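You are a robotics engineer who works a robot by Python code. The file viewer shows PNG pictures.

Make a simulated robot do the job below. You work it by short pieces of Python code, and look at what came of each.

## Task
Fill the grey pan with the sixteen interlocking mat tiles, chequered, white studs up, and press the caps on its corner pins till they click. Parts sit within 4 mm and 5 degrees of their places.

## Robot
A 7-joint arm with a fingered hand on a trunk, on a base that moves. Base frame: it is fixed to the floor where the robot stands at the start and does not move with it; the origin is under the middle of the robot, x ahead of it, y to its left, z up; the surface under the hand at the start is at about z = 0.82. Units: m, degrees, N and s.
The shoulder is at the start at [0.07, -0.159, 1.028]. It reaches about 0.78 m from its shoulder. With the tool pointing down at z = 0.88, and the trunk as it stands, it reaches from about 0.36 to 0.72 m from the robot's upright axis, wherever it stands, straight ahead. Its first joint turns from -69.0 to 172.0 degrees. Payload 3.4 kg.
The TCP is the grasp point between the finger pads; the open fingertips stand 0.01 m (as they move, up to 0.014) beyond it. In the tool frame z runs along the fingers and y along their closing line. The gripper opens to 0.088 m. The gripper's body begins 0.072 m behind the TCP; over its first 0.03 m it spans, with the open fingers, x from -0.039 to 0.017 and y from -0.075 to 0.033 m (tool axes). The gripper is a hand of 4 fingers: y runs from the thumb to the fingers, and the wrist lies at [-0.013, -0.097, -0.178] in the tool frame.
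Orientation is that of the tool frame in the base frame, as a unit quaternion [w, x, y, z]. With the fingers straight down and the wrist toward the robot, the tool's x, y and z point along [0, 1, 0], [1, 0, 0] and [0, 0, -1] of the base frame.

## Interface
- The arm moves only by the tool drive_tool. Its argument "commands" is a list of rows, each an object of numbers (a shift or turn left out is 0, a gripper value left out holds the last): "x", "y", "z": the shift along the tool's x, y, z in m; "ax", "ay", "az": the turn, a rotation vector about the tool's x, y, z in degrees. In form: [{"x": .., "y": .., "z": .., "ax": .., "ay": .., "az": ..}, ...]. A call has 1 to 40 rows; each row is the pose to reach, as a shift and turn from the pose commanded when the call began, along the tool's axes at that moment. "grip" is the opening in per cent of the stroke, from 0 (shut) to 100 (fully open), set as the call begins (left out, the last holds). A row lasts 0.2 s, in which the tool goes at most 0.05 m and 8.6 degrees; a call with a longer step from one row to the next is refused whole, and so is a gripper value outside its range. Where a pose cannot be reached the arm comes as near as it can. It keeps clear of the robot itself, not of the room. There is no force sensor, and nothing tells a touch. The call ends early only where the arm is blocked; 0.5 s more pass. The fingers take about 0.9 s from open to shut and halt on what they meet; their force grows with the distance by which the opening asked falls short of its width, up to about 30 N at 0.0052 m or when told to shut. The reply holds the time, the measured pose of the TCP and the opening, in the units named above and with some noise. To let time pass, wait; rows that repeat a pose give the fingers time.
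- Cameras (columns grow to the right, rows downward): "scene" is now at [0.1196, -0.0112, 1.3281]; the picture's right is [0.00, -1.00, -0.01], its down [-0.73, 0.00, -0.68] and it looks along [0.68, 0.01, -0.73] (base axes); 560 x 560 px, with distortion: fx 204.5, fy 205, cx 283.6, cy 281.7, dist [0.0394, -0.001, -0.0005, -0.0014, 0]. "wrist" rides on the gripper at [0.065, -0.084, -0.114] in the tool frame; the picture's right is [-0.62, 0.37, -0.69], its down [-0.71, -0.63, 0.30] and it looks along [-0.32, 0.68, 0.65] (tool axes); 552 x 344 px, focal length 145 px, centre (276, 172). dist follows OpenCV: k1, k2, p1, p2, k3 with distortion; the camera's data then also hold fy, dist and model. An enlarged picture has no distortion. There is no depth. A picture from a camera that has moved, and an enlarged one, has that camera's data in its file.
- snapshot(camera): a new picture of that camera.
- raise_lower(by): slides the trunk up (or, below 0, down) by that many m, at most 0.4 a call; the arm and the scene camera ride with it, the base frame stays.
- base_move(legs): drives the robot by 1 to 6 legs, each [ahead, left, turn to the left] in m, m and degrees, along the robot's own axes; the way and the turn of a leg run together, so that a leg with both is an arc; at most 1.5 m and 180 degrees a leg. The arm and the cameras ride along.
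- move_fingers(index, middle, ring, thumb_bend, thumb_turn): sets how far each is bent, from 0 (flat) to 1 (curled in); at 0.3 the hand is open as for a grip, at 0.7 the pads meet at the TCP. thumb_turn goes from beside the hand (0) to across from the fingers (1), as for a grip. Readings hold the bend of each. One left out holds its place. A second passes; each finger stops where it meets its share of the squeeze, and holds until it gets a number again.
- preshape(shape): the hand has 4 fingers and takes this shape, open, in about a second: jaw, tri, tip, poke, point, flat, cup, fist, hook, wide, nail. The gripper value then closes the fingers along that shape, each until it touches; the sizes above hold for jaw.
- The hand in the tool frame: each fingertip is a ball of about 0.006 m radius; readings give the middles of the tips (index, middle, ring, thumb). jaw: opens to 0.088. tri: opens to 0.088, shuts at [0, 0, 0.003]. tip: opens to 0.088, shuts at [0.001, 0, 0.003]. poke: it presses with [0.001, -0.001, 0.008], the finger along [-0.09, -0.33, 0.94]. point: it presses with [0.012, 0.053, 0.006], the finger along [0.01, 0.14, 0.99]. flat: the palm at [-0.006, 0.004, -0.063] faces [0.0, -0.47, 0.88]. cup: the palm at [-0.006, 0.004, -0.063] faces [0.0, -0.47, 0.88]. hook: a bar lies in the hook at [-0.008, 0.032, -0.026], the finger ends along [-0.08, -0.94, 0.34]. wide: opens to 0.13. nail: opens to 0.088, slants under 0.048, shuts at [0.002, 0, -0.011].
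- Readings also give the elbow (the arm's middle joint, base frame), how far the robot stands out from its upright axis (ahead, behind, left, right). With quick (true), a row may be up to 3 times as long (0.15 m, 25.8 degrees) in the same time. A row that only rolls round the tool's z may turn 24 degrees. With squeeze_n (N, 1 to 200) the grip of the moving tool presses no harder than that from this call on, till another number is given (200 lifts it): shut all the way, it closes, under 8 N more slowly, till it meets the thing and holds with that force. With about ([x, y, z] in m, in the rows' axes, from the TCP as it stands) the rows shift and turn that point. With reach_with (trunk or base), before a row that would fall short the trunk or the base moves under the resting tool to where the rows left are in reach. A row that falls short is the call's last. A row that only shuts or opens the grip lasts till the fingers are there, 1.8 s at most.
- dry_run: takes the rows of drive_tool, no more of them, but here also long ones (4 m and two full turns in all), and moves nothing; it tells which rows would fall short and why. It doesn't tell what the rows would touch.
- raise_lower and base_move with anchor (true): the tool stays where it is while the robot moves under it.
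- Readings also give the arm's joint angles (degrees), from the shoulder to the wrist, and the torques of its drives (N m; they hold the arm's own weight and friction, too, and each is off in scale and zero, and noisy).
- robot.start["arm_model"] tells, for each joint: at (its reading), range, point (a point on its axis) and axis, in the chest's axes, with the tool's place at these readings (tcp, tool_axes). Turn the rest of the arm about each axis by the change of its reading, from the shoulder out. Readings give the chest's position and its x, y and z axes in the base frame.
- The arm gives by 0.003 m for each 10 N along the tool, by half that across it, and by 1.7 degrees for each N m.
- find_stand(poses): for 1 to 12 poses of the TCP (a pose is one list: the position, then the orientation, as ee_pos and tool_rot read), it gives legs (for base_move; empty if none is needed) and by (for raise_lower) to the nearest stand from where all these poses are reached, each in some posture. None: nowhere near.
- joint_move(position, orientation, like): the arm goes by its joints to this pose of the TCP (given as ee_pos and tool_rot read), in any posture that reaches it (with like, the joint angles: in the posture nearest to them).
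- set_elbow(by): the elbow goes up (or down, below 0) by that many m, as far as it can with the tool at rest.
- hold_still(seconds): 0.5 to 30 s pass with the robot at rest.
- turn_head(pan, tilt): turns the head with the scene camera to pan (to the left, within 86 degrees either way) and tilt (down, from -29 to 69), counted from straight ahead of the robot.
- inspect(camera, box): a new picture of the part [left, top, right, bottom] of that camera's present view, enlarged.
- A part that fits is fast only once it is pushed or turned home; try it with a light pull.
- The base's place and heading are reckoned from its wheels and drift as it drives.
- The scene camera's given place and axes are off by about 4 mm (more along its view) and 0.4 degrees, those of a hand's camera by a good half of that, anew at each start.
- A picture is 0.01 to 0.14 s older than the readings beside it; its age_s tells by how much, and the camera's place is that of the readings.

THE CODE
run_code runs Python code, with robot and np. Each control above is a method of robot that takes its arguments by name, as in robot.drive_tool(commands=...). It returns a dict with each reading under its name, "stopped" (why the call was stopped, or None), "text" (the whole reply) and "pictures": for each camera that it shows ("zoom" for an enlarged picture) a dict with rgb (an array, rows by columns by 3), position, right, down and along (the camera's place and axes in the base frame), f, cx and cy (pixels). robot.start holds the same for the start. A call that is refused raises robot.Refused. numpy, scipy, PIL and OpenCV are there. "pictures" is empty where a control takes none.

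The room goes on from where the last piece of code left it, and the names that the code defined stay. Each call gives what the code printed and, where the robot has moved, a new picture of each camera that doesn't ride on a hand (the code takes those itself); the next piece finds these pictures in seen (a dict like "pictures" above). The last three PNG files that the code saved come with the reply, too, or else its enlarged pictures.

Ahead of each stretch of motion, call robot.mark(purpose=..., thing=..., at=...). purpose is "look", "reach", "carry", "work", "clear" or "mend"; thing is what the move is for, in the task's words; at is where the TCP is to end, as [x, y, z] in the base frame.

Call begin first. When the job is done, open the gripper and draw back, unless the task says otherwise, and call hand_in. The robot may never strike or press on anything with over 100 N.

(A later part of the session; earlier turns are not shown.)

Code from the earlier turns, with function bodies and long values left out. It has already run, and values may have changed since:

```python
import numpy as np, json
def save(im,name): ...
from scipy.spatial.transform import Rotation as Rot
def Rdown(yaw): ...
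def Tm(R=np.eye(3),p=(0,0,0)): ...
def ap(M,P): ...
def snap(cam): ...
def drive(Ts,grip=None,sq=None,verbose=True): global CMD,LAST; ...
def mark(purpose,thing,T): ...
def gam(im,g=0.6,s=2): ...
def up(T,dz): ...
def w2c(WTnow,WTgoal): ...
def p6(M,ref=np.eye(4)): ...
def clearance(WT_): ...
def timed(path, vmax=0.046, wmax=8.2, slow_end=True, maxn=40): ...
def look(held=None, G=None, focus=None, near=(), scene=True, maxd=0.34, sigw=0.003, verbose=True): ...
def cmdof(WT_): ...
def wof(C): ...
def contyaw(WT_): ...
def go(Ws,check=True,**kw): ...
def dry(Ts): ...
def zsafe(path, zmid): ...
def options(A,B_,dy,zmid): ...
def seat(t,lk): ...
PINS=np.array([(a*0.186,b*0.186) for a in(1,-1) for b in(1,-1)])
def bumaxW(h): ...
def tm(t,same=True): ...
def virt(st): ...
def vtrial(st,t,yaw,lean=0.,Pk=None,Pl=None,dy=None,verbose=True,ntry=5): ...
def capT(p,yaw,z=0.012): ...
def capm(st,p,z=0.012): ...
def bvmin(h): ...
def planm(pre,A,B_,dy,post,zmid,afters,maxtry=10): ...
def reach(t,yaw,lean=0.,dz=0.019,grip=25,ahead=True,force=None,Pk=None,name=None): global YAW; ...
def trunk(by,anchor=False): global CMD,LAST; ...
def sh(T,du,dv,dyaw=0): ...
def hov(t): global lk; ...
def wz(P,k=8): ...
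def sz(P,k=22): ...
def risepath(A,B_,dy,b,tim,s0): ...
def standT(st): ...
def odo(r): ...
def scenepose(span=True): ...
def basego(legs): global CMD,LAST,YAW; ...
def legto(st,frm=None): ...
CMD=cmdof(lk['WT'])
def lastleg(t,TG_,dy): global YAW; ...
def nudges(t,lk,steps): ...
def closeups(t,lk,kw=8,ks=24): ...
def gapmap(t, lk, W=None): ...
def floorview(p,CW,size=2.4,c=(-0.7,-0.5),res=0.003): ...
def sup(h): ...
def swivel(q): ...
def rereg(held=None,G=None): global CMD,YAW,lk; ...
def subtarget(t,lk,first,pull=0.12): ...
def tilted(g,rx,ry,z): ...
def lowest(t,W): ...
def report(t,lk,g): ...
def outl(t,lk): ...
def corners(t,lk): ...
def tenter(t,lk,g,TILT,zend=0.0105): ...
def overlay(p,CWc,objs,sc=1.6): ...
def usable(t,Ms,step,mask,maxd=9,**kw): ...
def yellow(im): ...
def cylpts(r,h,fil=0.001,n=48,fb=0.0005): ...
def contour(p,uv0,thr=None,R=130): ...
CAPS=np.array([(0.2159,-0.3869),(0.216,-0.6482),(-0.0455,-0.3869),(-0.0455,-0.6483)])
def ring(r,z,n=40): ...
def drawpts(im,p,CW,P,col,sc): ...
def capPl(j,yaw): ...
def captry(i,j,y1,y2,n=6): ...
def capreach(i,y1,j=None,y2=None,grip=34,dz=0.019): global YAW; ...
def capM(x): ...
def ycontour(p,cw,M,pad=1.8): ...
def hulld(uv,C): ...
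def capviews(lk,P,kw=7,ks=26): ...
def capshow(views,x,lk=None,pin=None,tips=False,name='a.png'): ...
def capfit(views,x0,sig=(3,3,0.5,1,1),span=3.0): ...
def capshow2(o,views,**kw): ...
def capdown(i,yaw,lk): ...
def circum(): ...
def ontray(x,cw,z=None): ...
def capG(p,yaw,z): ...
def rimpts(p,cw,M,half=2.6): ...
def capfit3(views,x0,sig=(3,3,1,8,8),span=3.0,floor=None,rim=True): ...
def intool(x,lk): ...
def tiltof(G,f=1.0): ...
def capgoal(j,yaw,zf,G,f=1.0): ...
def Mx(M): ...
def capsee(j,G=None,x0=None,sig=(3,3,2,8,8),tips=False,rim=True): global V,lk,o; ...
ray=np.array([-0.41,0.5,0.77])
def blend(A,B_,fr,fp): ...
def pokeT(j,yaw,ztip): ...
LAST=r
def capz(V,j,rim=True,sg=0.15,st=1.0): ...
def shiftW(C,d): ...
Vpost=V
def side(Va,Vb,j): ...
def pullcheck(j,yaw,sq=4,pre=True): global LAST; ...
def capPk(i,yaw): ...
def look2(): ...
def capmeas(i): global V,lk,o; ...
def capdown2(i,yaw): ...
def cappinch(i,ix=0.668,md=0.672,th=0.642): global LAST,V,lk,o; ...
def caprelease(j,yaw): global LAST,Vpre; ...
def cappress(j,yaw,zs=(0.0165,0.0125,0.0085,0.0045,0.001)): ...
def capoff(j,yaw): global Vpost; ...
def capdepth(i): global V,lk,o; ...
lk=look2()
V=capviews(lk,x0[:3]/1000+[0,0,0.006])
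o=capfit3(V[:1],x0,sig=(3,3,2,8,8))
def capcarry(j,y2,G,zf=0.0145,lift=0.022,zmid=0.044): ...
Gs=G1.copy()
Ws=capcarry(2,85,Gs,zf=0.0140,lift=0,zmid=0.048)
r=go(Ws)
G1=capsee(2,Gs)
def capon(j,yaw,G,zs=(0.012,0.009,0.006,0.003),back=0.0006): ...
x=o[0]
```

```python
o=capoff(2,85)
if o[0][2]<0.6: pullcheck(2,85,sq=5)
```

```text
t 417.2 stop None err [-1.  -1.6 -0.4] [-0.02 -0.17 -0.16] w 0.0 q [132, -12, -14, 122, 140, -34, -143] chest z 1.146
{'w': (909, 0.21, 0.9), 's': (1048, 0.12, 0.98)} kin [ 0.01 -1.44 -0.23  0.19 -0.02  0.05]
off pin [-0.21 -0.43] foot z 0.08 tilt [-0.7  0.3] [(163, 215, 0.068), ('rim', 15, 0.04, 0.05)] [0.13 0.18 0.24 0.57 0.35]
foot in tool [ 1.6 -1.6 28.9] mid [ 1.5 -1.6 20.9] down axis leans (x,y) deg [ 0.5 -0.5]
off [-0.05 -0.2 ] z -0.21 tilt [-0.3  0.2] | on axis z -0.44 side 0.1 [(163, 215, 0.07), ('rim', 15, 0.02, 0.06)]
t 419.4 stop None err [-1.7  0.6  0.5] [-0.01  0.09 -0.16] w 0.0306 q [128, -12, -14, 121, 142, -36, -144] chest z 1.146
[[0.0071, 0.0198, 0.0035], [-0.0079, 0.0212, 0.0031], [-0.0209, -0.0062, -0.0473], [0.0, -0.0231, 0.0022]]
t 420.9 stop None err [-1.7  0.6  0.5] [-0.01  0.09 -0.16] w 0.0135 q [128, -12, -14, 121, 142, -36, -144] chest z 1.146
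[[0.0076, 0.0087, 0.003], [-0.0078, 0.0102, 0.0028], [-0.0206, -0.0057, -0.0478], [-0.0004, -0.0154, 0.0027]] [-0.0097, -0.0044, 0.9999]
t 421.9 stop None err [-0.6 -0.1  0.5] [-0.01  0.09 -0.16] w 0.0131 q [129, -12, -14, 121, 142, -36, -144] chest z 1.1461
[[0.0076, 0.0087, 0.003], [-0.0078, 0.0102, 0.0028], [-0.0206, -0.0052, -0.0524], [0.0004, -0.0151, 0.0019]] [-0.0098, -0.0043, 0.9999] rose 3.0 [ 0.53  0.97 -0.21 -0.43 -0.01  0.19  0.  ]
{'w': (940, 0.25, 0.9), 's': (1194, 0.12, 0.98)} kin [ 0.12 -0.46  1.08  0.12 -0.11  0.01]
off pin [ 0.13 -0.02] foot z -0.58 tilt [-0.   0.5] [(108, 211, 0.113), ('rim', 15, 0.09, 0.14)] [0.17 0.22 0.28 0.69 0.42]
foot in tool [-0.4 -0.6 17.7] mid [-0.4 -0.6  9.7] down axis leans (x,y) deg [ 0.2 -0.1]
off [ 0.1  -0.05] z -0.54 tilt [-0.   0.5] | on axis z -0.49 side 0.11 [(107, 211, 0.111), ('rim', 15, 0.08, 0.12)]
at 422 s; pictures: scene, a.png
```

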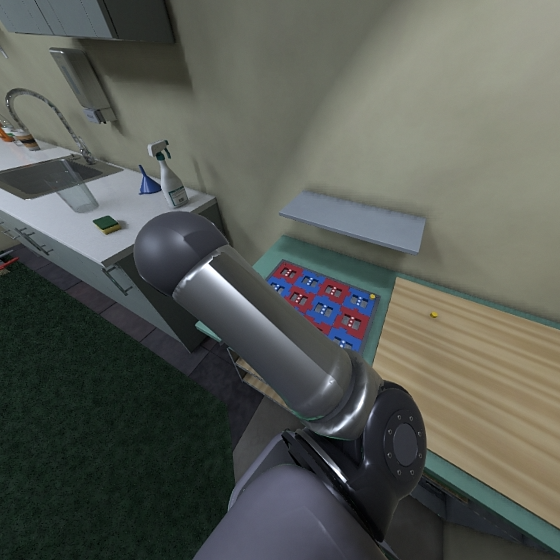

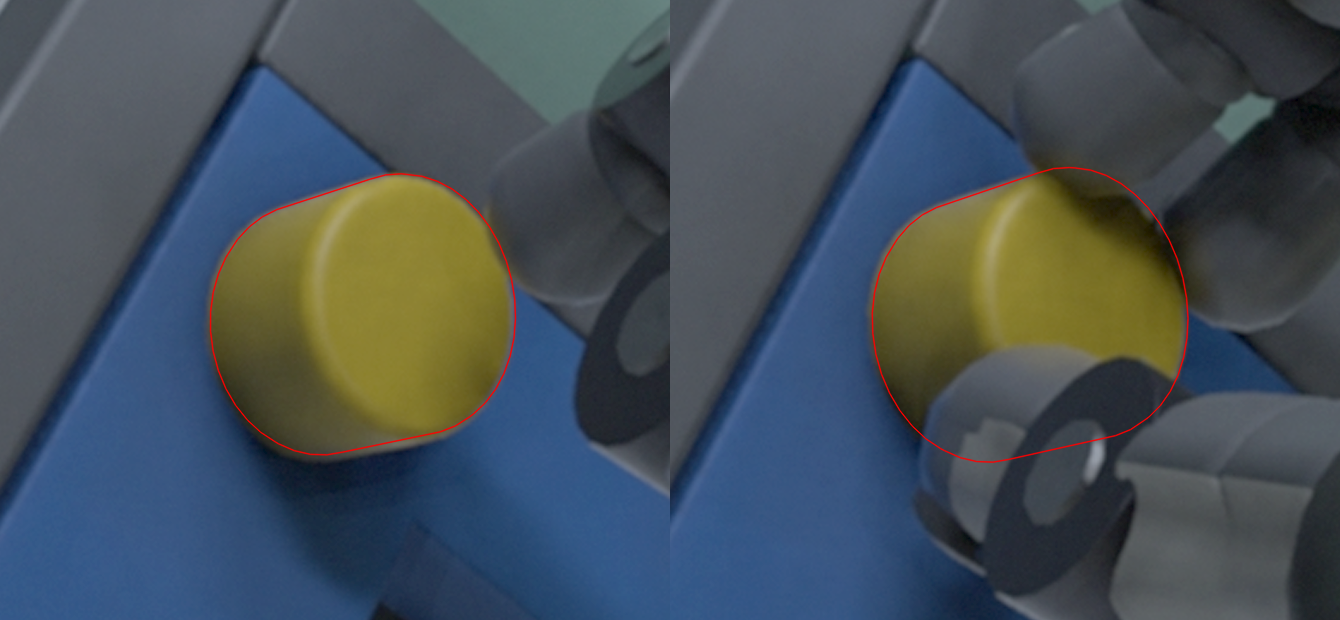

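```python
def pull2(j,yaw,sq=6,zt=0.0116,pre=False):
    global LAST
    Pk=capT(PINS[j],yaw,zt); T=w2c(lk['WT'],Pk); mark('work','cap',T)
    if pre: LAST=robot.preshape(shape='tri'); Ts=[blend(CMD,T,0.5,[0.8,0.8,0.15]),blend(CMD,T,1,[1,1,0.65]),T]
    else: Ts=[blend(CMD,T,0.5,[0.5,0.5,0.2]),T]
    r=drive(Ts,grip=30 if pre else 26); print(r['fingertips'])
    r=drive([CMD],grip=0,sq=sq); print(r['fingertips'],r['chest axes'][2]); z0=r['ee_pos'][2]; tq=np.array(r['joint torques']); l0=look(verbose=False); print('pinch height',round(l0['WT'][2,3]*1000,1))
    r=drive([up(CMD,0.0015),up(CMD,0.003)]); print(r['fingertips'],r['chest axes'][2],'rose',round((r['ee_pos'][2]-z0)*1000,1),np.round(np.array(r['joint torques'])-tq,2))
    capsee(j,x0=np.r_[PINS[j]*1000,1,0,0]); o=capz(V,j); side(Vpost,V,j); print('hand rose by camera',round((lk['WT'][2,3]-l0['WT'][2,3])*1000,1))
pull2(2,85)
```

```text
t 423.0 stop None err [-0.6 -0.9 -0.2] [ 0.32 -0.08 -0.02] w 0.0221 q [128, -13, -14, 121, 143, -36, -144] chest z 1.146
[[0.0082, 0.0172, 0.004], [-0.0073, 0.0158, 0.0027], [-0.0205, -0.0051, -0.0513], [0.0001, -0.0175, 0.0021]]
t 424.4 stop None err [-0.5 -0.9 -0.6] [ 0.32 -0.08 -0.02] w 0.0109 q [128, -13, -14, 121, 143, -36, -144] chest z 1.146
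[[0.0073, 0.0106, 0.0044], [-0.0076, 0.0109, 0.0036], [-0.0204, -0.006, -0.0499], [-0.0001, -0.0141, 0.002]] [-0.0096, -0.0044, 0.9999]
pinch height 11.2
t 425.4 stop None err [-0.3 -0.8 -3.1] [ 0.45  0.03 -0.02] w 0.0101 q [128, -13, -14, 121, 142, -36, -144] chest z 1.146
[[0.0085, 0.0095, 0.0024], [-0.0064, 0.0098, 0.0037], [-0.021, -0.0041, -0.0544], [-0.0005, -0.0149, 0.0038]] [-0.0094, -0.0043, 0.9999] rose 0.5 [ 2.37  0.44 -0.47 -0.68  0.3  -0.42  0.02]
{'w': (824, 0.25, 0.89), 's': (1859, 0.13, 0.96)} kin [-0.3  -0.23  1.75  0.18 -0.09  0.07]
off pin [ 0.06 -0.3 ] foot z -0.34 tilt [-1.3 -0.2] [(140, 224, 0.097), ('rim', 16, 0.03, 0.07)] [0.16 0.22 0.26 0.61 0.37]
foot in tool [ 0.4 -0.1 12.9] mid [0.4 0.1 4.9] down axis leans (x,y) deg [-0.2 -0.8]
off [ 0.12 -0.15] z -0.46 tilt [-0.8 -0.1] | on axis z -0.49 side 0.19 [(139, 224, 0.096), ('rim', 16, 0.01, 0.08)]
hand rose by camera 1.3
at 425 s; pictures: scene, a.png
```

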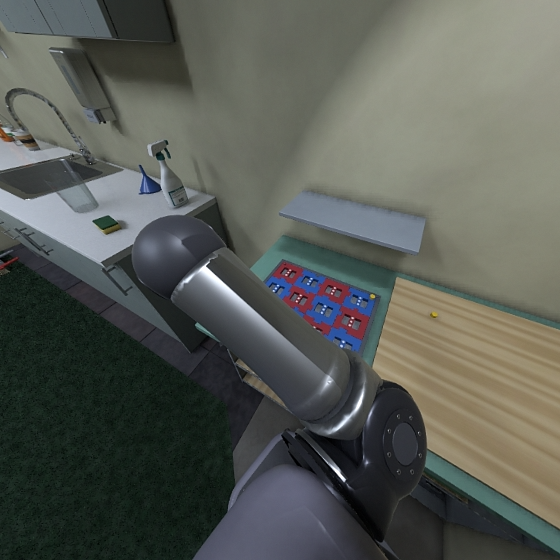

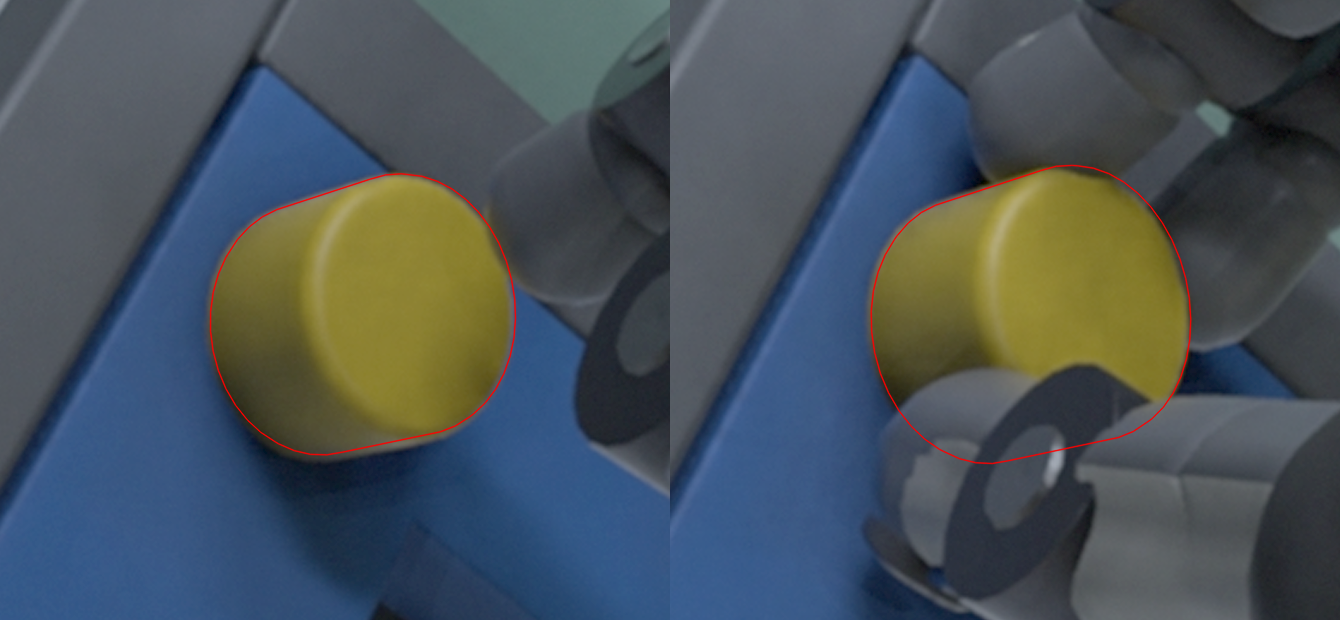

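```python
ZP=0.0116
Ws,Pk=capreach(0,30,0,30); Ws=[wof(CMD)]+Ws
print([ (np.round(W[:3,3],3).tolist()) for W in Ws])
mark('reach','cap',cmdof(Pk)); r=go(Ws,grip=32); YAW=30; p=capmeas(0); e=capdepth(0)
```

```text
path bulge 0.06 timing 0 rows 20 clear [0.052 0.131 0.342]
[[-0.185, 0.185, 0.015], [-0.185, 0.185, 0.022], [-0.185, 0.185, 0.032], [-0.165, 0.17, 0.034], [-0.13, 0.143, 0.042], [-0.095, 0.114, 0.046], [-0.06, 0.085, 0.046], [-0.027, 0.054, 0.046], [0.005, 0.021, 0.046], [0.035, -0.013, 0.046], [0.063, -0.048, 0.046], [0.089, -0.086, 0.046], [0.112, -0.125, 0.046], [0.133, -0.165, 0.046], [0.152, -0.206, 0.046], [0.169, -0.248, 0.046], [0.185, -0.291, 0.046], [0.199, -0.334, 0.04], [0.21, -0.368, 0.035], [0.215, -0.385, 0.034], [0.215, -0.385, 0.025]]
t 431.8 stop None err [0.  0.7 1.9] [-0.06 -0.1  -0.44] w 0.0288 q [138, 74, -94, 66, 100, -63, -109] chest z 1.1455
{'w': (156, 0.11, 0.88), 's': (736, 0.15, 0.97)} kin [-0.27  1.65 -0.46 -0.01  0.03 -0.1 ]
0 d [0.1 1.4] scale 0.988 [(158, 209, 0.079)] in tool [-3.5 -0.6 30.8]
1 not seen
WT-cmd [-0.24  3.19  0.25  0.02 -0.06  0.21]
{'w': (153, 0.11, 0.9), 's': (736, 0.15, 0.97)} kin [-0.3   1.6  -0.46 -0.    0.04 -0.1 ]
[ 2.1760e+02 -3.8579e+02 -7.3300e+00  5.0000e-02  1.9000e-01] [(162, 209, 0.079), ('rim', 19, -0.03, 0.14)] [0.2  0.04 0.24 0.25 0.3 ] in tool [-4.5  0.6 32.9] kin height 30.8
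at 432 s; pictures: scene, a.png
```

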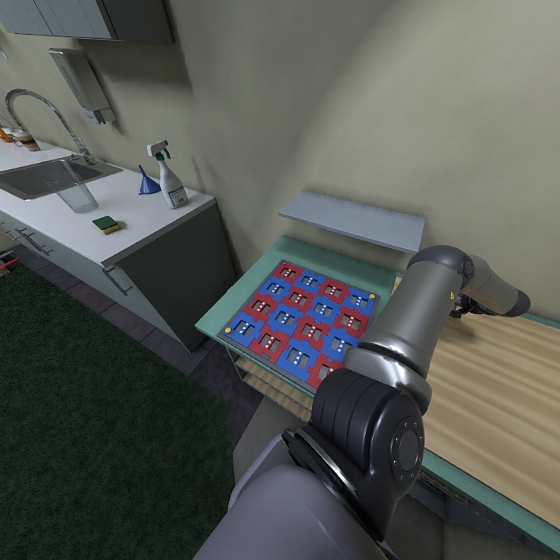

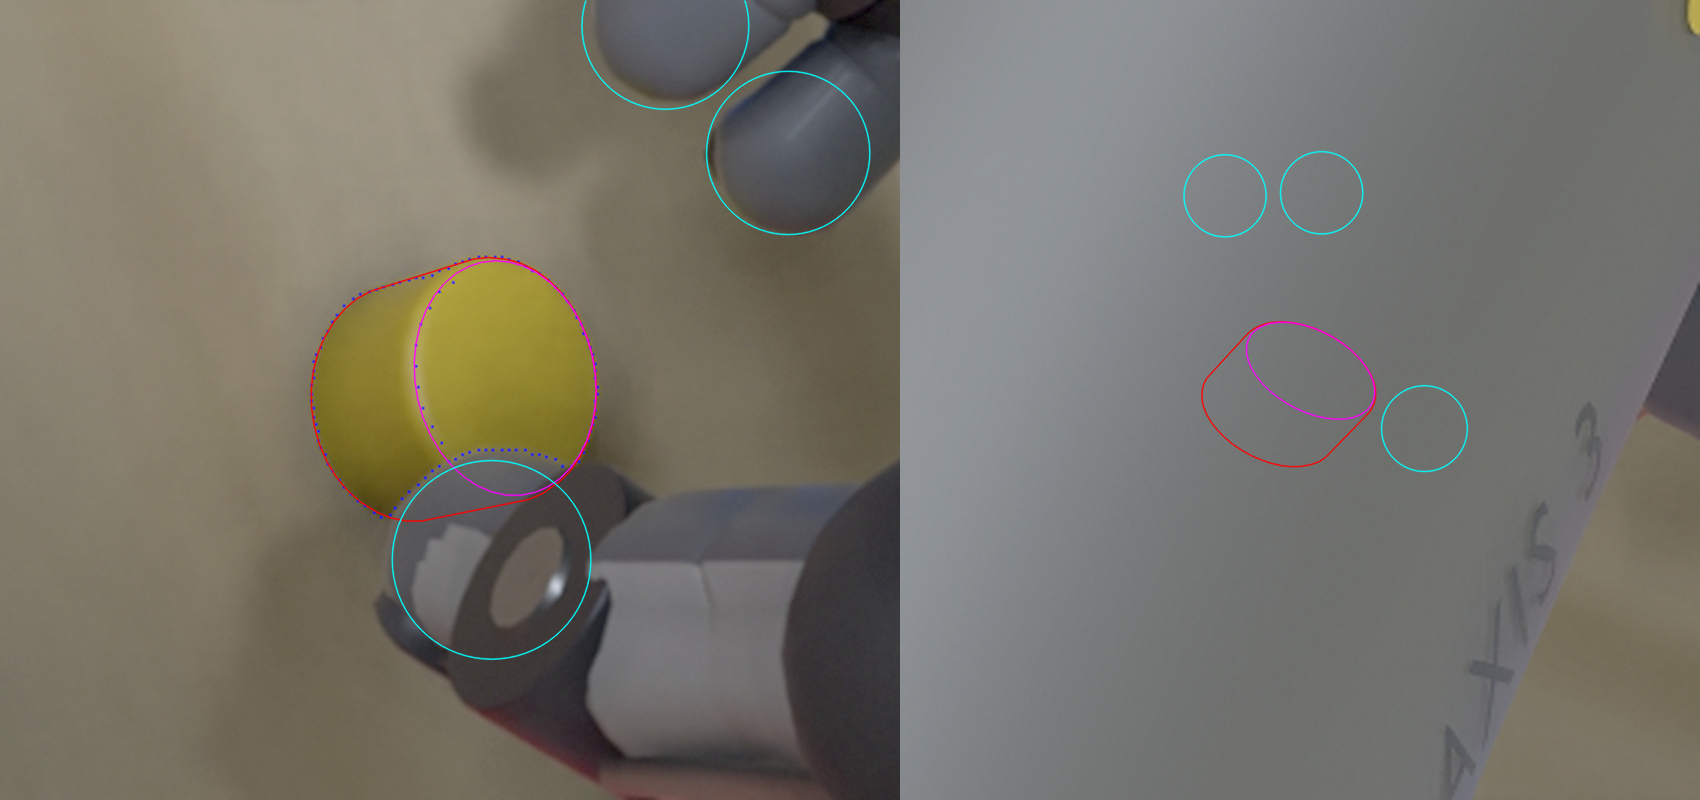

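```python
Pc=ap(lk['WT'],np.array([-0.004,0.0,0.0318])); CAPS[0]=Pc[:2]
Pk=capG(Pc[:2],30,Pc[2]+0.0112); Ts=[w2c(lk['WT'],up(Pk,x)) for x in (0.013,0.004,0)]; d=dry(Ts); assert d.startswith('every'),d
r=drive(Ts,sq=25); print(r['fingertips'],r['chest axes'][2]); e=capdepth(0)
if abs(e[0]+1.3)<1.6 and abs(e[1])<2 and 9.5<e[2]<12.6: GC=cappinch(0,0.672,0.678,0.646)
```

```text
t 432.8 stop None err [-1.2 -0.3  2.4] [ 0.04 -0.06 -0.07] w 0.0288 q [138, 78, -91, 64, 99, -60, -109] chest z 1.1455
[[0.0069, 0.0202, 0.0041], [-0.0067, 0.02, 0.0033], [-0.0204, -0.0061, -0.0469], [0.0, -0.0211, 0.0021]] [-0.0087, -0.0063, 0.9999]
{'w': (55, 0.11, 0.98), 's': (745, 0.15, 0.97)} kin [-0.32  0.18  0.33 -0.01  0.06 -0.05]
[ 2.1689e+02 -3.8571e+02 -6.6400e+00 -1.0000e-01  1.7000e-01] [(227, 319, 0.123), ('rim', 22, 0.05, 0.15)] [0.2  0.05 0.22 0.25 0.29] in tool [-1.4  0.2 11.2] kin height 9.9
[0.69, 0.68, 0.95, 0.61, 1.0] [[0.0056, 0.0078, 0.0026], [-0.0095, 0.0079, 0.003], [-0.0204, -0.0061, -0.0469], [0.0014, -0.0147, 0.002]] (array([-2. , -2.4]), np.float64(12.7))
{'w': (55, 0.11, 0.96), 's': (743, 0.15, 0.98)} kin [-0.34  0.28  0.2  -0.01  0.05 -0.05]
[ 2.164e+02 -3.866e+02 -6.100e+00  2.000e+00 -1.000e-01] [(142, 230, 0.066), ('rim', 18, 0.04, 0.14)] [0.31 0.05 0.29 0.38 0.56]
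foot in tool [-2.  -0.8 10.7] mid [-2.3 -1.   2.7] down axis leans (x,y) deg [1.7 1.2]
at 434 s; pictures: scene, a.png
```

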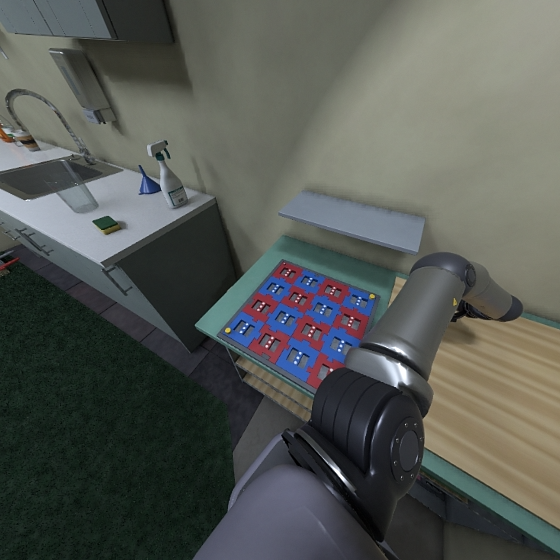

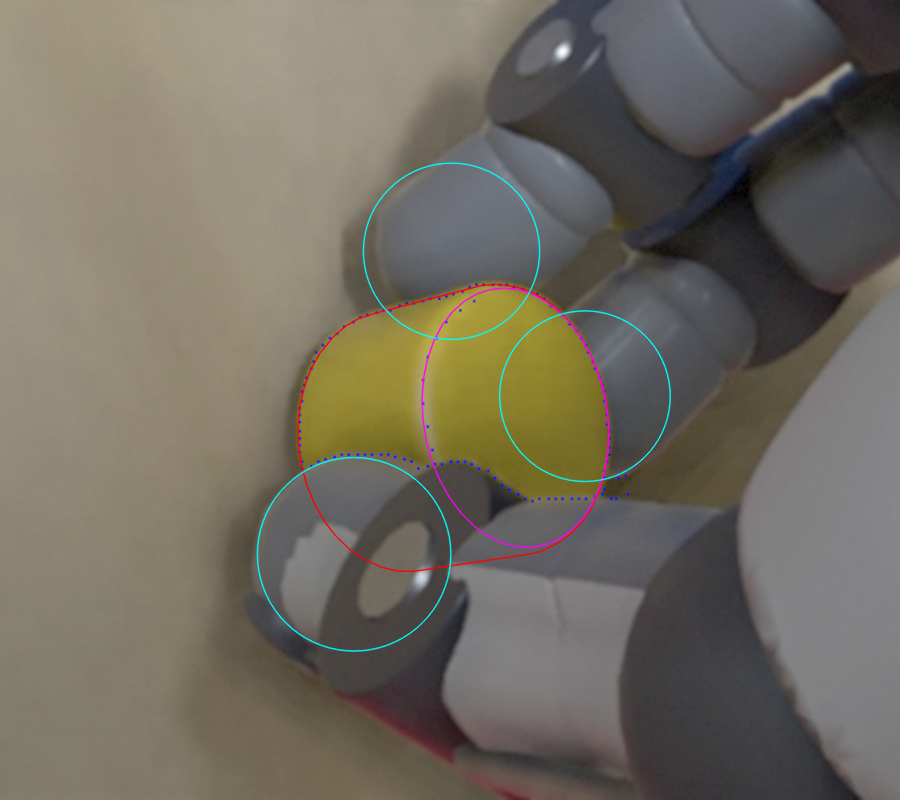

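```python
Gs=Tm(Rot.from_euler('x',180.5,degrees=True).as_matrix(),(-0.002,0.001,0.0105))
Ws=capcarry(0,30,Gs,zf=0.0140)
print([ (np.round(W[:3,3],3).tolist()) for W in Ws])
assert all(W[2,3]>0.034 for W in Ws if np.linalg.norm(W[:2,3]-PINS[1])<0.08) and min(clearance(W)[0] for W in Ws)>0.02
mark('carry','cap',cmdof(capgoal(0,30,0,Gs)))
r=go(Ws); print(r['bend'],r['fingertips'])
G1=capsee(0,Gs)
```

```text
bulge 0 0 rows 17 [0.022 0.13  0.34 ]
[[0.216, -0.387, 0.011], [0.216, -0.387, 0.027], [0.215, -0.363, 0.031], [0.212, -0.319, 0.042], [0.21, -0.274, 0.044], [0.207, -0.229, 0.044], [0.205, -0.183, 0.044], [0.202, -0.138, 0.044], [0.2, -0.093, 0.044], [0.197, -0.048, 0.044], [0.195, -0.002, 0.044], [0.192, 0.043, 0.044], [0.19, 0.088, 0.044], [0.187, 0.133, 0.041], [0.185, 0.169, 0.036], [0.184, 0.187, 0.035], [0.184, 0.187, 0.024]]
t 438.1 stop None err [-0.   0.1 -1.8] [ 0.12 -0.16 -0.44] w 0.0081 q [99, 15, -46, 57, 73, -24, -30] chest z 1.1458
[0.69, 0.68, 0.95, 0.62, 1.0] [[0.0063, 0.0076, 0.0021], [-0.0095, 0.0079, 0.003], [-0.0204, -0.0061, -0.0469], [0.0004, -0.0136, 0.0009]]
{'w': (588, 0.25, 0.9), 's': (1747, 0.13, 0.98)} kin [-1.21 -0.52  0.1  -0.06  0.11 -0.  ]
off pin [-1.27  0.07] foot z 13.64 tilt [ 2.1 -2.1] [(136, 211, 0.085), ('rim', 17, 0.09, 0.18)] [0.34 0.05 0.31 0.39 0.6 ]
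foot in tool [-2.5 -0.2 10.2] mid [-2.6 -0.6  2.2] down axis leans (x,y) deg [0.8 2.6]
at 438 s; pictures: scene, a.png
```

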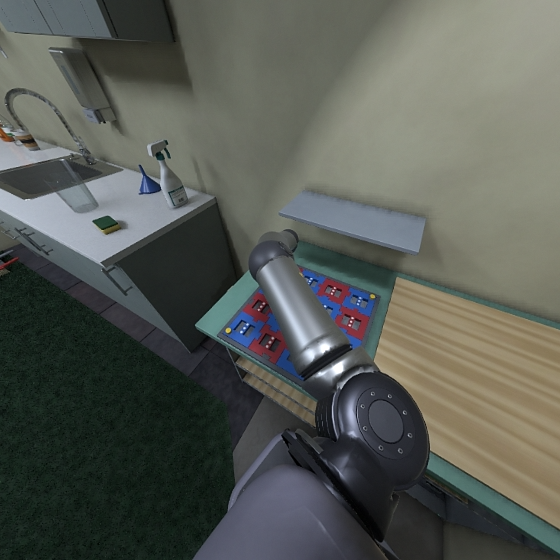

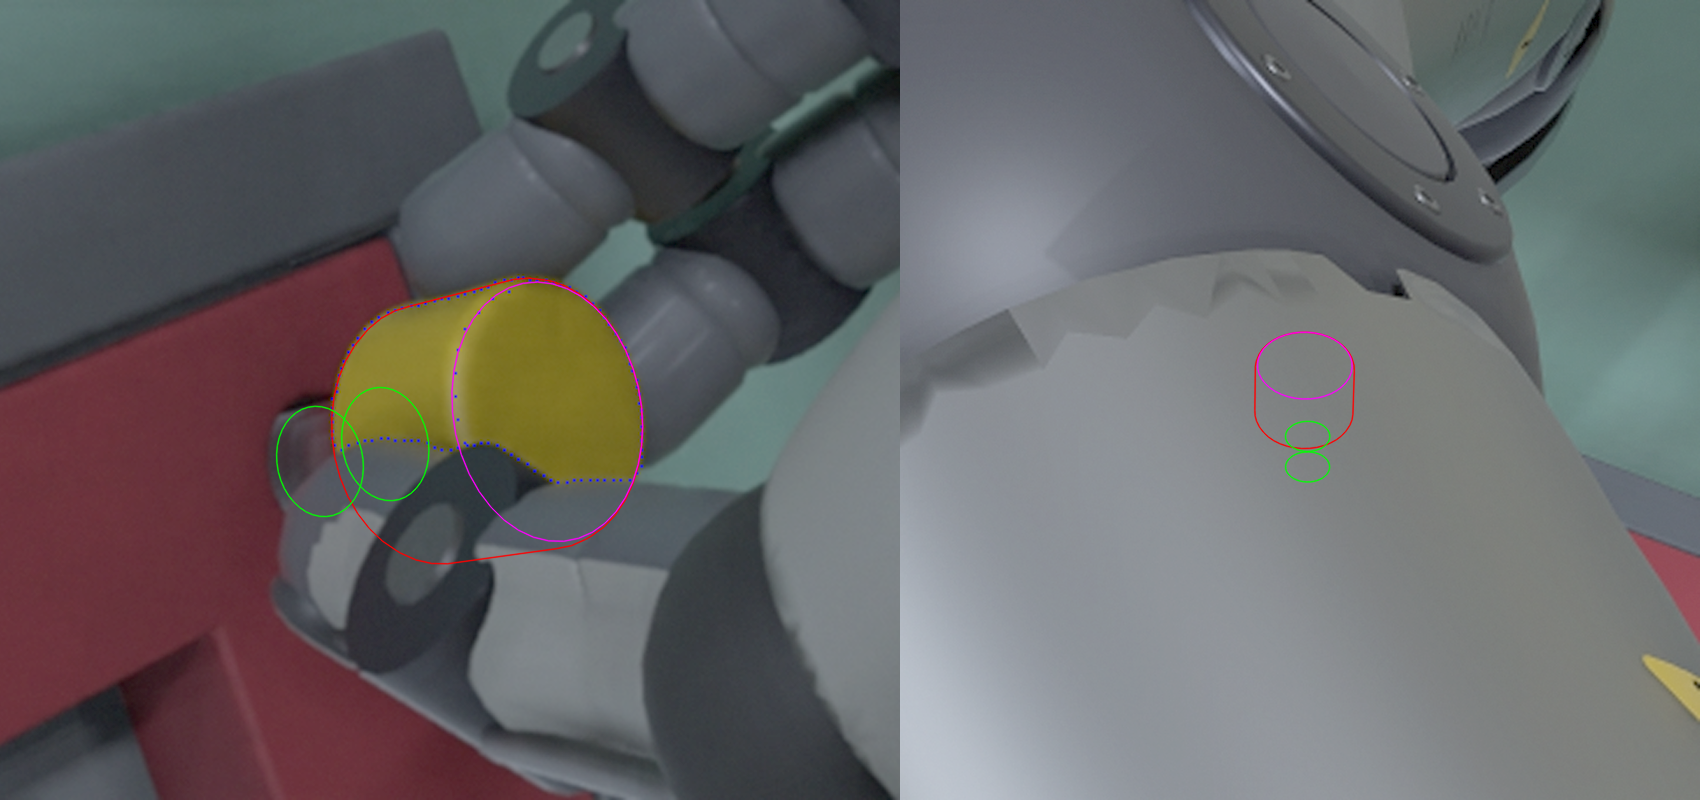

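```python
G2=capon(0,30,G1,zs=(0.0125,0.0095,0.0062,0.003),back=0.0007)
```

```text
clear [0.046 0.158 0.922]
t 439.5 stop None err [-0.8 -0.5 -0.2] [-0.22  0.02 -0.3 ] w 0.008 q [95, 16, -49, 51, 70, -28, -23] chest z 1.1458
[0.69, 0.68, 0.95, 0.62, 1.0] [[0.0063, 0.0076, 0.0021], [-0.0091, 0.0081, 0.0025], [-0.0204, -0.0061, -0.0469], [0.0004, -0.0136, 0.0009]] [-0.0087, -0.0046, 1.0] [-0.0087, -0.0045, 1.0] [ 0.19  0.68  0.04  0.57 -0.06 -0.06 -0.02]
{'w': (595, 0.26, 0.87), 's': (1865, 0.13, 0.97)} kin [ 0.83 -0.78  0.77 -0.    0.07 -0.02]
off pin [ 0.14 -0.13] foot z 1.93 tilt [ 0.3 -0.4] [(137, 215, 0.08), ('rim', 17, 0.07, 0.13)] [0.32 0.06 0.31 0.39 0.57]
foot in tool [-2.6 -0.1 10.2] mid [-2.7 -0.5  2.2] down axis leans (x,y) deg [0.6 2.7]
at 440 s; pictures: scene, a.png
```

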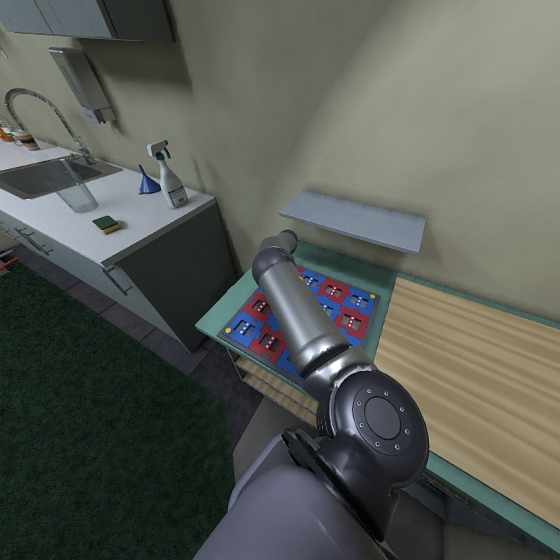

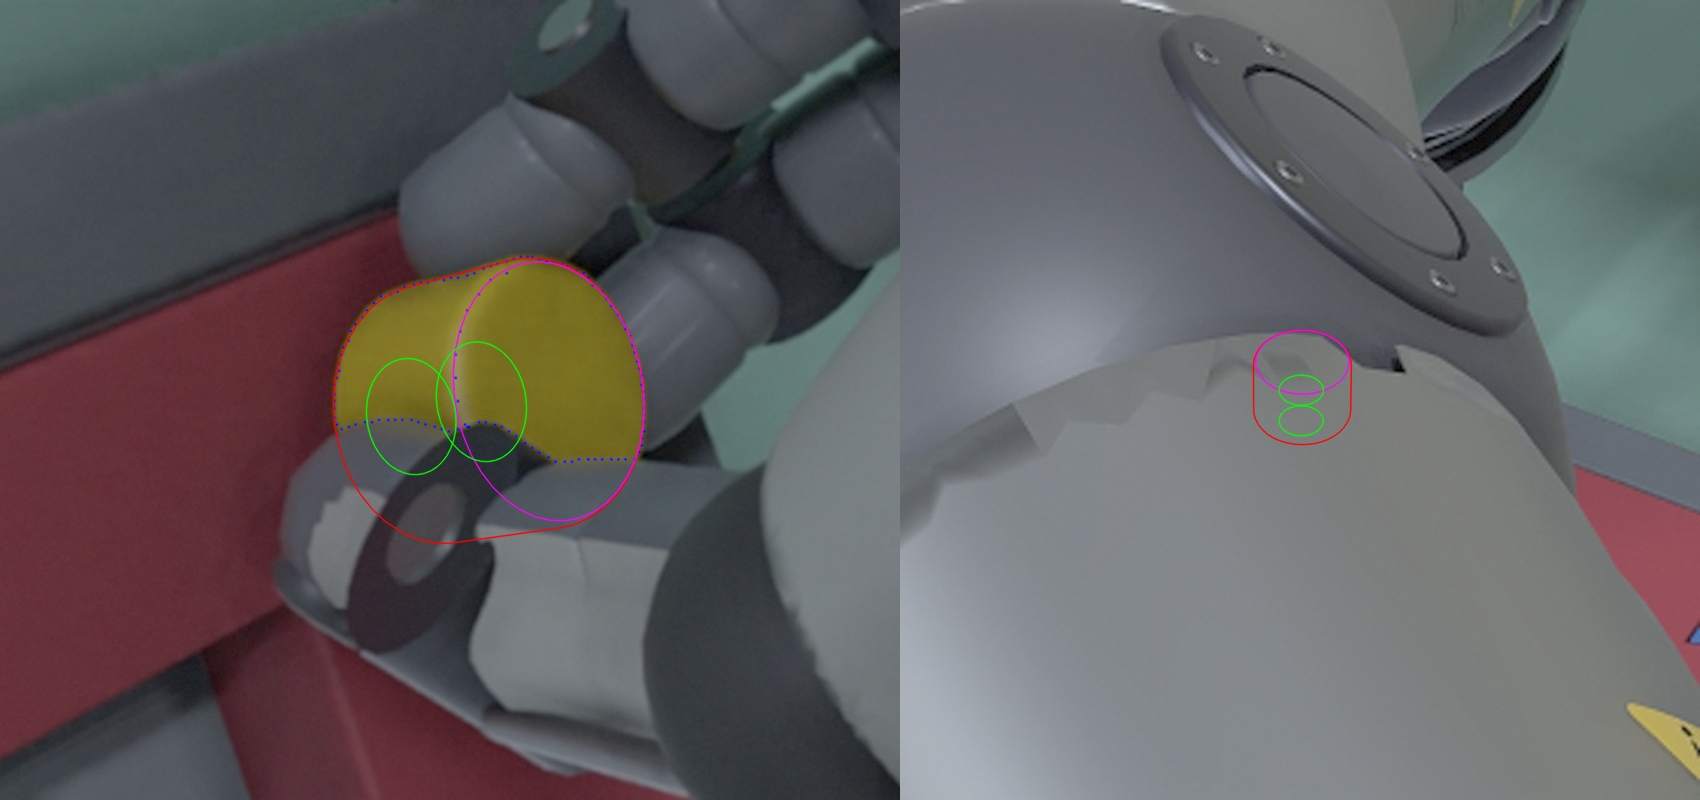

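```python
caprelease(0,30)
x=o[0]
if np.linalg.norm(x[:2]-PINS[0]*1000)<1.5 and x[2]<3.5 and np.abs(x[3:]).max()<6: cappress(0,30)
```

```text
[ 2.08 -3.96 18.15  1.36 -1.82  0.07] [0.041 0.157 0.912]
t 441.0 stop None err [-0.5  0.3 -0. ] [-0.24 -0.13 -0.49] w 0.0289 q [100, 16, -47, 57, 72, -25, -29] chest z 1.1458
[0.0007, 0.0051, 0.0038]
{'w': (747, 0.26, 0.94), 's': (1693, 0.12, 0.98)} kin [ 0.2  -1.64 -0.08 -0.01  0.06 -0.07]
off pin [-0.72 -0.21] foot z 2.08 tilt [ 0.1 -0.9] [(197, 216, 0.086), ('rim', 30, 0.01, 0.18)] [0.17 0.05 0.24 0.33 0.51]
foot in tool [ 1.9 -1.  28.1] mid [ 2.  -1.1 20.1] down axis leans (x,y) deg [-0.3  0.8]
off [-0.56 -0.23] z 1.85 tilt [ 0.1 -0.8] | on axis z 1.18 side 0.3 [(197, 216, 0.085), ('rim', 30, 0.03, 0.18)]
t 444.0 stop None err [ 0.9  0.8 11.5] [-1.21 -0.03 -0.31] w 0.0 q [97, 17, -46, 54, 72, -24, -28] chest z 1.147
[0.72, 0.93, 0.95, 1.0, 1.0] [0.0024, -0.0017, 0.0015] [-0.0088, -0.0045, 1.0] [-0.0113, -0.0062, 0.9999] [-10.3    0.62   4.76   4.69  -0.59  -2.01  -0.16]
{'w': (608, 0.27, 0.92), 's': (1724, 0.12, 0.98)} kin [-0.93 -1.04 -0.4  -0.08  0.03 -0.16]
off pin [-1.16 -0.09] foot z 1.35 tilt [-2.1 -1.1] [(180, 232, 0.076), ('rim', 30, 0.0, 0.14)] [0.18 0.05 0.26 0.31 0.51]
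foot in tool [ 2.7 -4.7 19.3] mid [ 3.1 -4.5 11.3] down axis leans (x,y) deg [-2.4 -1. ]
tip [ 2.4  1.1 12.7] ball [ 1.3  1.  19.2]
off [-0.96 -0.1 ] z 1.05 tilt [-2.  -0.9] | on axis z -0.07 side 0.23 [(180, 232, 0.076), ('rim', 31, 0.03, 0.14)]
at 444 s; pictures: scene, a.png
```

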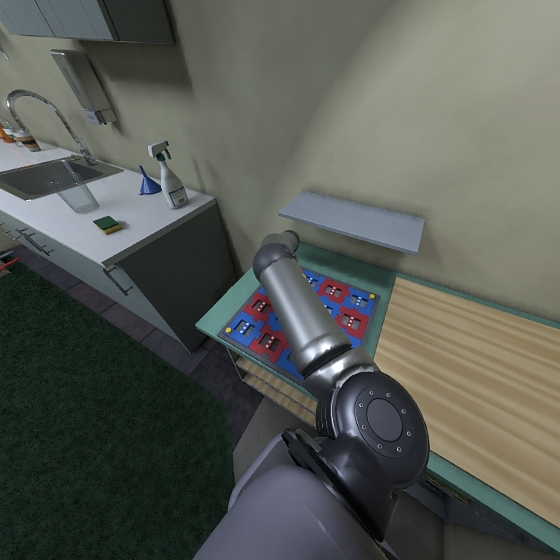

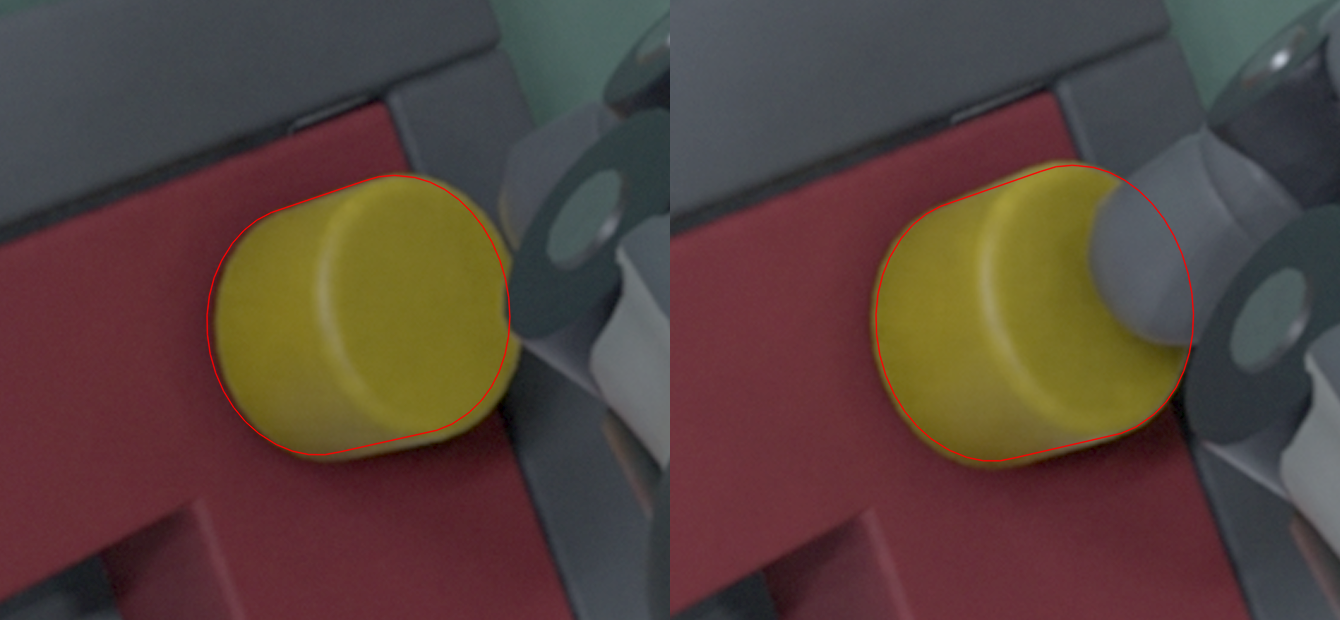

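```python
o=capoff(0,30)
if o[0][2]<1.2: pull2(0,30,sq=6,zt=0.012,pre=True)
```

```text
t 445.2 stop None err [-1.  -1.  -2.4] [-0.25 -0.24 -0.21] w 0.0 q [100, 16, -46, 57, 71, -25, -28] chest z 1.146
{'w': (729, 0.26, 0.93), 's': (1698, 0.12, 0.98)} kin [-0.75 -1.69  0.31  0.02 -0.03 -0.11]
off pin [-0.54  0.07] foot z 1.04 tilt [ 0.2 -1.7] [(177, 218, 0.076), ('rim', 26, -0.01, 0.18)] [0.18 0.05 0.27 0.32 0.51]
foot in tool [ 1.2 -0.9 26.9] mid [ 1.2 -1.1 18.9] down axis leans (x,y) deg [-0.6  1.5]
off [-0.31  0.04] z 0.68 tilt [ 0.1 -1.4] | on axis z 0.29 side 0.01 [(178, 218, 0.079), ('rim', 26, 0.02, 0.17)]
t 447.5 stop None err [-1.4  0.3 -1. ] [-0.27 -0.36 -0.16] w 0.0282 q [98, 16, -46, 56, 73, -24, -29] chest z 1.1427
[[0.0067, 0.0203, 0.0035], [-0.0071, 0.0205, 0.0031], [-0.0207, -0.0063, -0.0477], [0.0001, -0.021, 0.0027]]
t 449.1 stop None err [-0.5 -0.2 -0.9] [-0.27 -0.36 -0.16] w 0.013 q [98, 16, -46, 55, 73, -24, -29] chest z 1.1426
[[0.0077, 0.0092, 0.0025], [-0.0071, 0.0092, 0.0035], [-0.0216, -0.0061, -0.0506], [0.0002, -0.0151, 0.0018]] [-0.0083, -0.0043, 1.0]
pinch height 12.3
t 450.2 stop None err [-0.5  0.6 -2.5] [-0.27 -0.36 -0.16] w 0.0119 q [98, 16, -46, 56, 73, -24, -29] chest z 1.1426
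[[0.0076, 0.0105, 0.004], [-0.0079, 0.0101, 0.0028], [-0.0213, -0.0034, -0.054], [0.0002, -0.0151, 0.0018]] [-0.0082, -0.004, 1.0] rose 1.4 [ 2.12  0.35 -0.91 -0.5   0.    0.51 -0.01]
{'w': (535, 0.26, 0.87), 's': (1812, 0.12, 0.97)} kin [ 0.62 -1.27  0.6   0.06  0.05  0.  ]
off pin [ 0.58 -0.01] foot z -0.58 tilt [ 0.4 -1.2] [(142, 229, 0.093), ('rim', 18, 0.08, 0.17)] [0.24 0.06 0.25 0.41 0.6 ]
foot in tool [-0.1 -0.2 14.7] mid [-0.1 -0.4  6.7] down axis leans (x,y) deg [-0.   1.3]
off [ 0.21 -0.01] z -0.22 tilt [ 0.3 -0.7] | on axis z 0.01 side 0.02 [(140, 229, 0.086), ('rim', 18, 0.14, 0.16)]
hand rose by camera 1.8
at 450 s; pictures: scene, a.png
```

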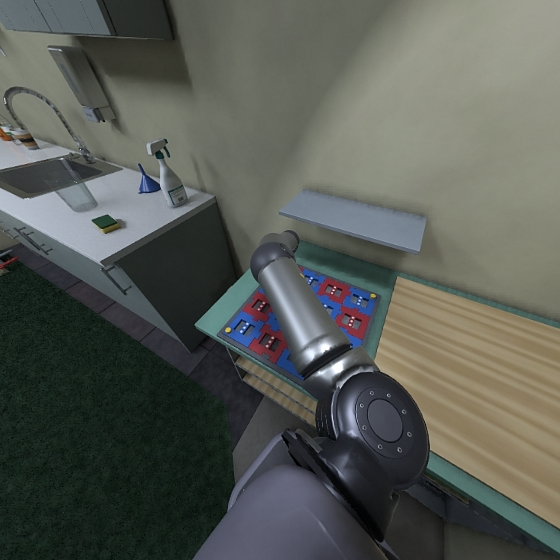

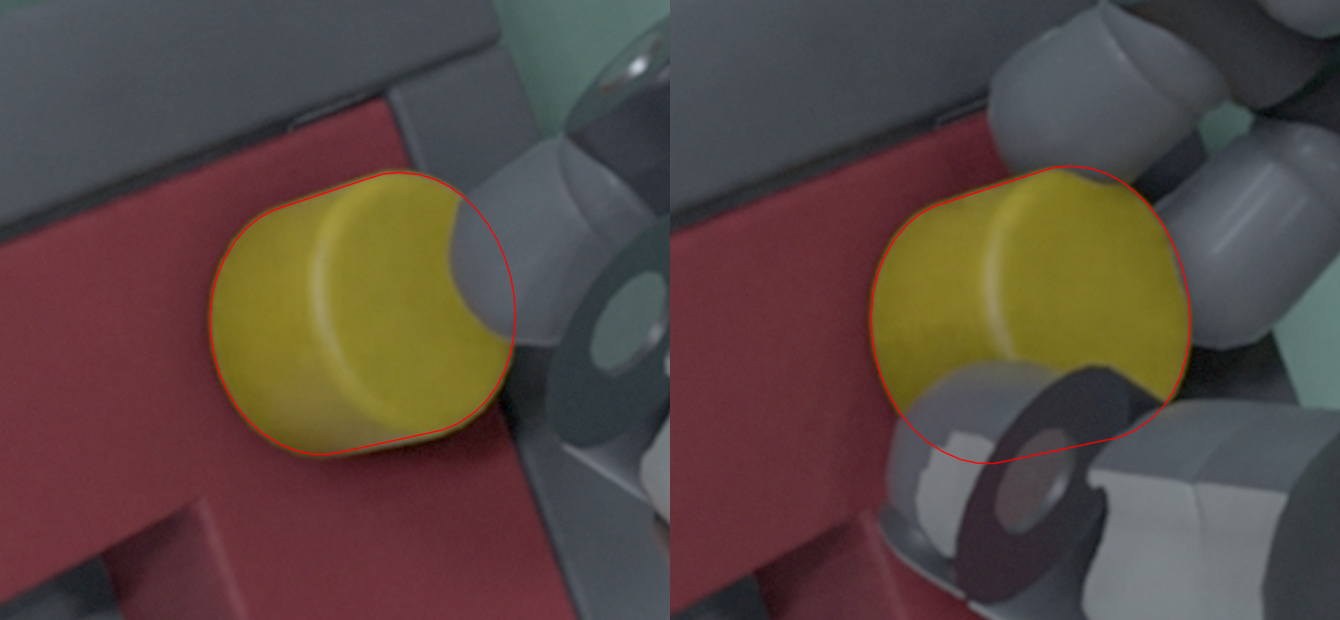

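```python
W0_=wof(CMD); A=W0_.copy(); A[2,3]=0.034; Bf=Tm(Rdown(30),(0.05,-0.31,0.12)); Ws=None
for b in (0,0.03,-0.03,0.06):
    for s0 in (0.15,0.3,0.45):
        p_=risepath(A,Bf,0,b,0,s0); c_=np.min([clearance(T) for T in p_],0)
        if c_[0]<0.025: continue
        cand=[W0_,up(W0_,0.007),A]+timed(p_); d=dry([cmdof(W) for W in cand])
        if d.startswith('every'): Ws=cand; print(b,s0,np.round(c_,3),len(Ws)); break
    if Ws: break
assert Ws
mark('clear','cap',cmdof(Bf)); r=go(Ws,grip=100)
bs=snap('scene'); z=robot.inspect(camera='scene',box=[190,225,400,420])['pictures']['zoom']; save(gam(z['rgb'],0.8,2.0),'a.png')
b=snap('wrist'); save(gam(b['rgb'],0.8,2.2),'w.png')
```

```text
0 0.15 [0.04  0.159 0.417] 16
t 455.6 stop None err [0.1 0.6 0.4] [-0.16 -0.03 -0.12] w 0.086 q [143, 38, -103, 124, 100, -70, -132] chest z 1.1451
at 456 s; pictures: scene, a.png, w.png
```

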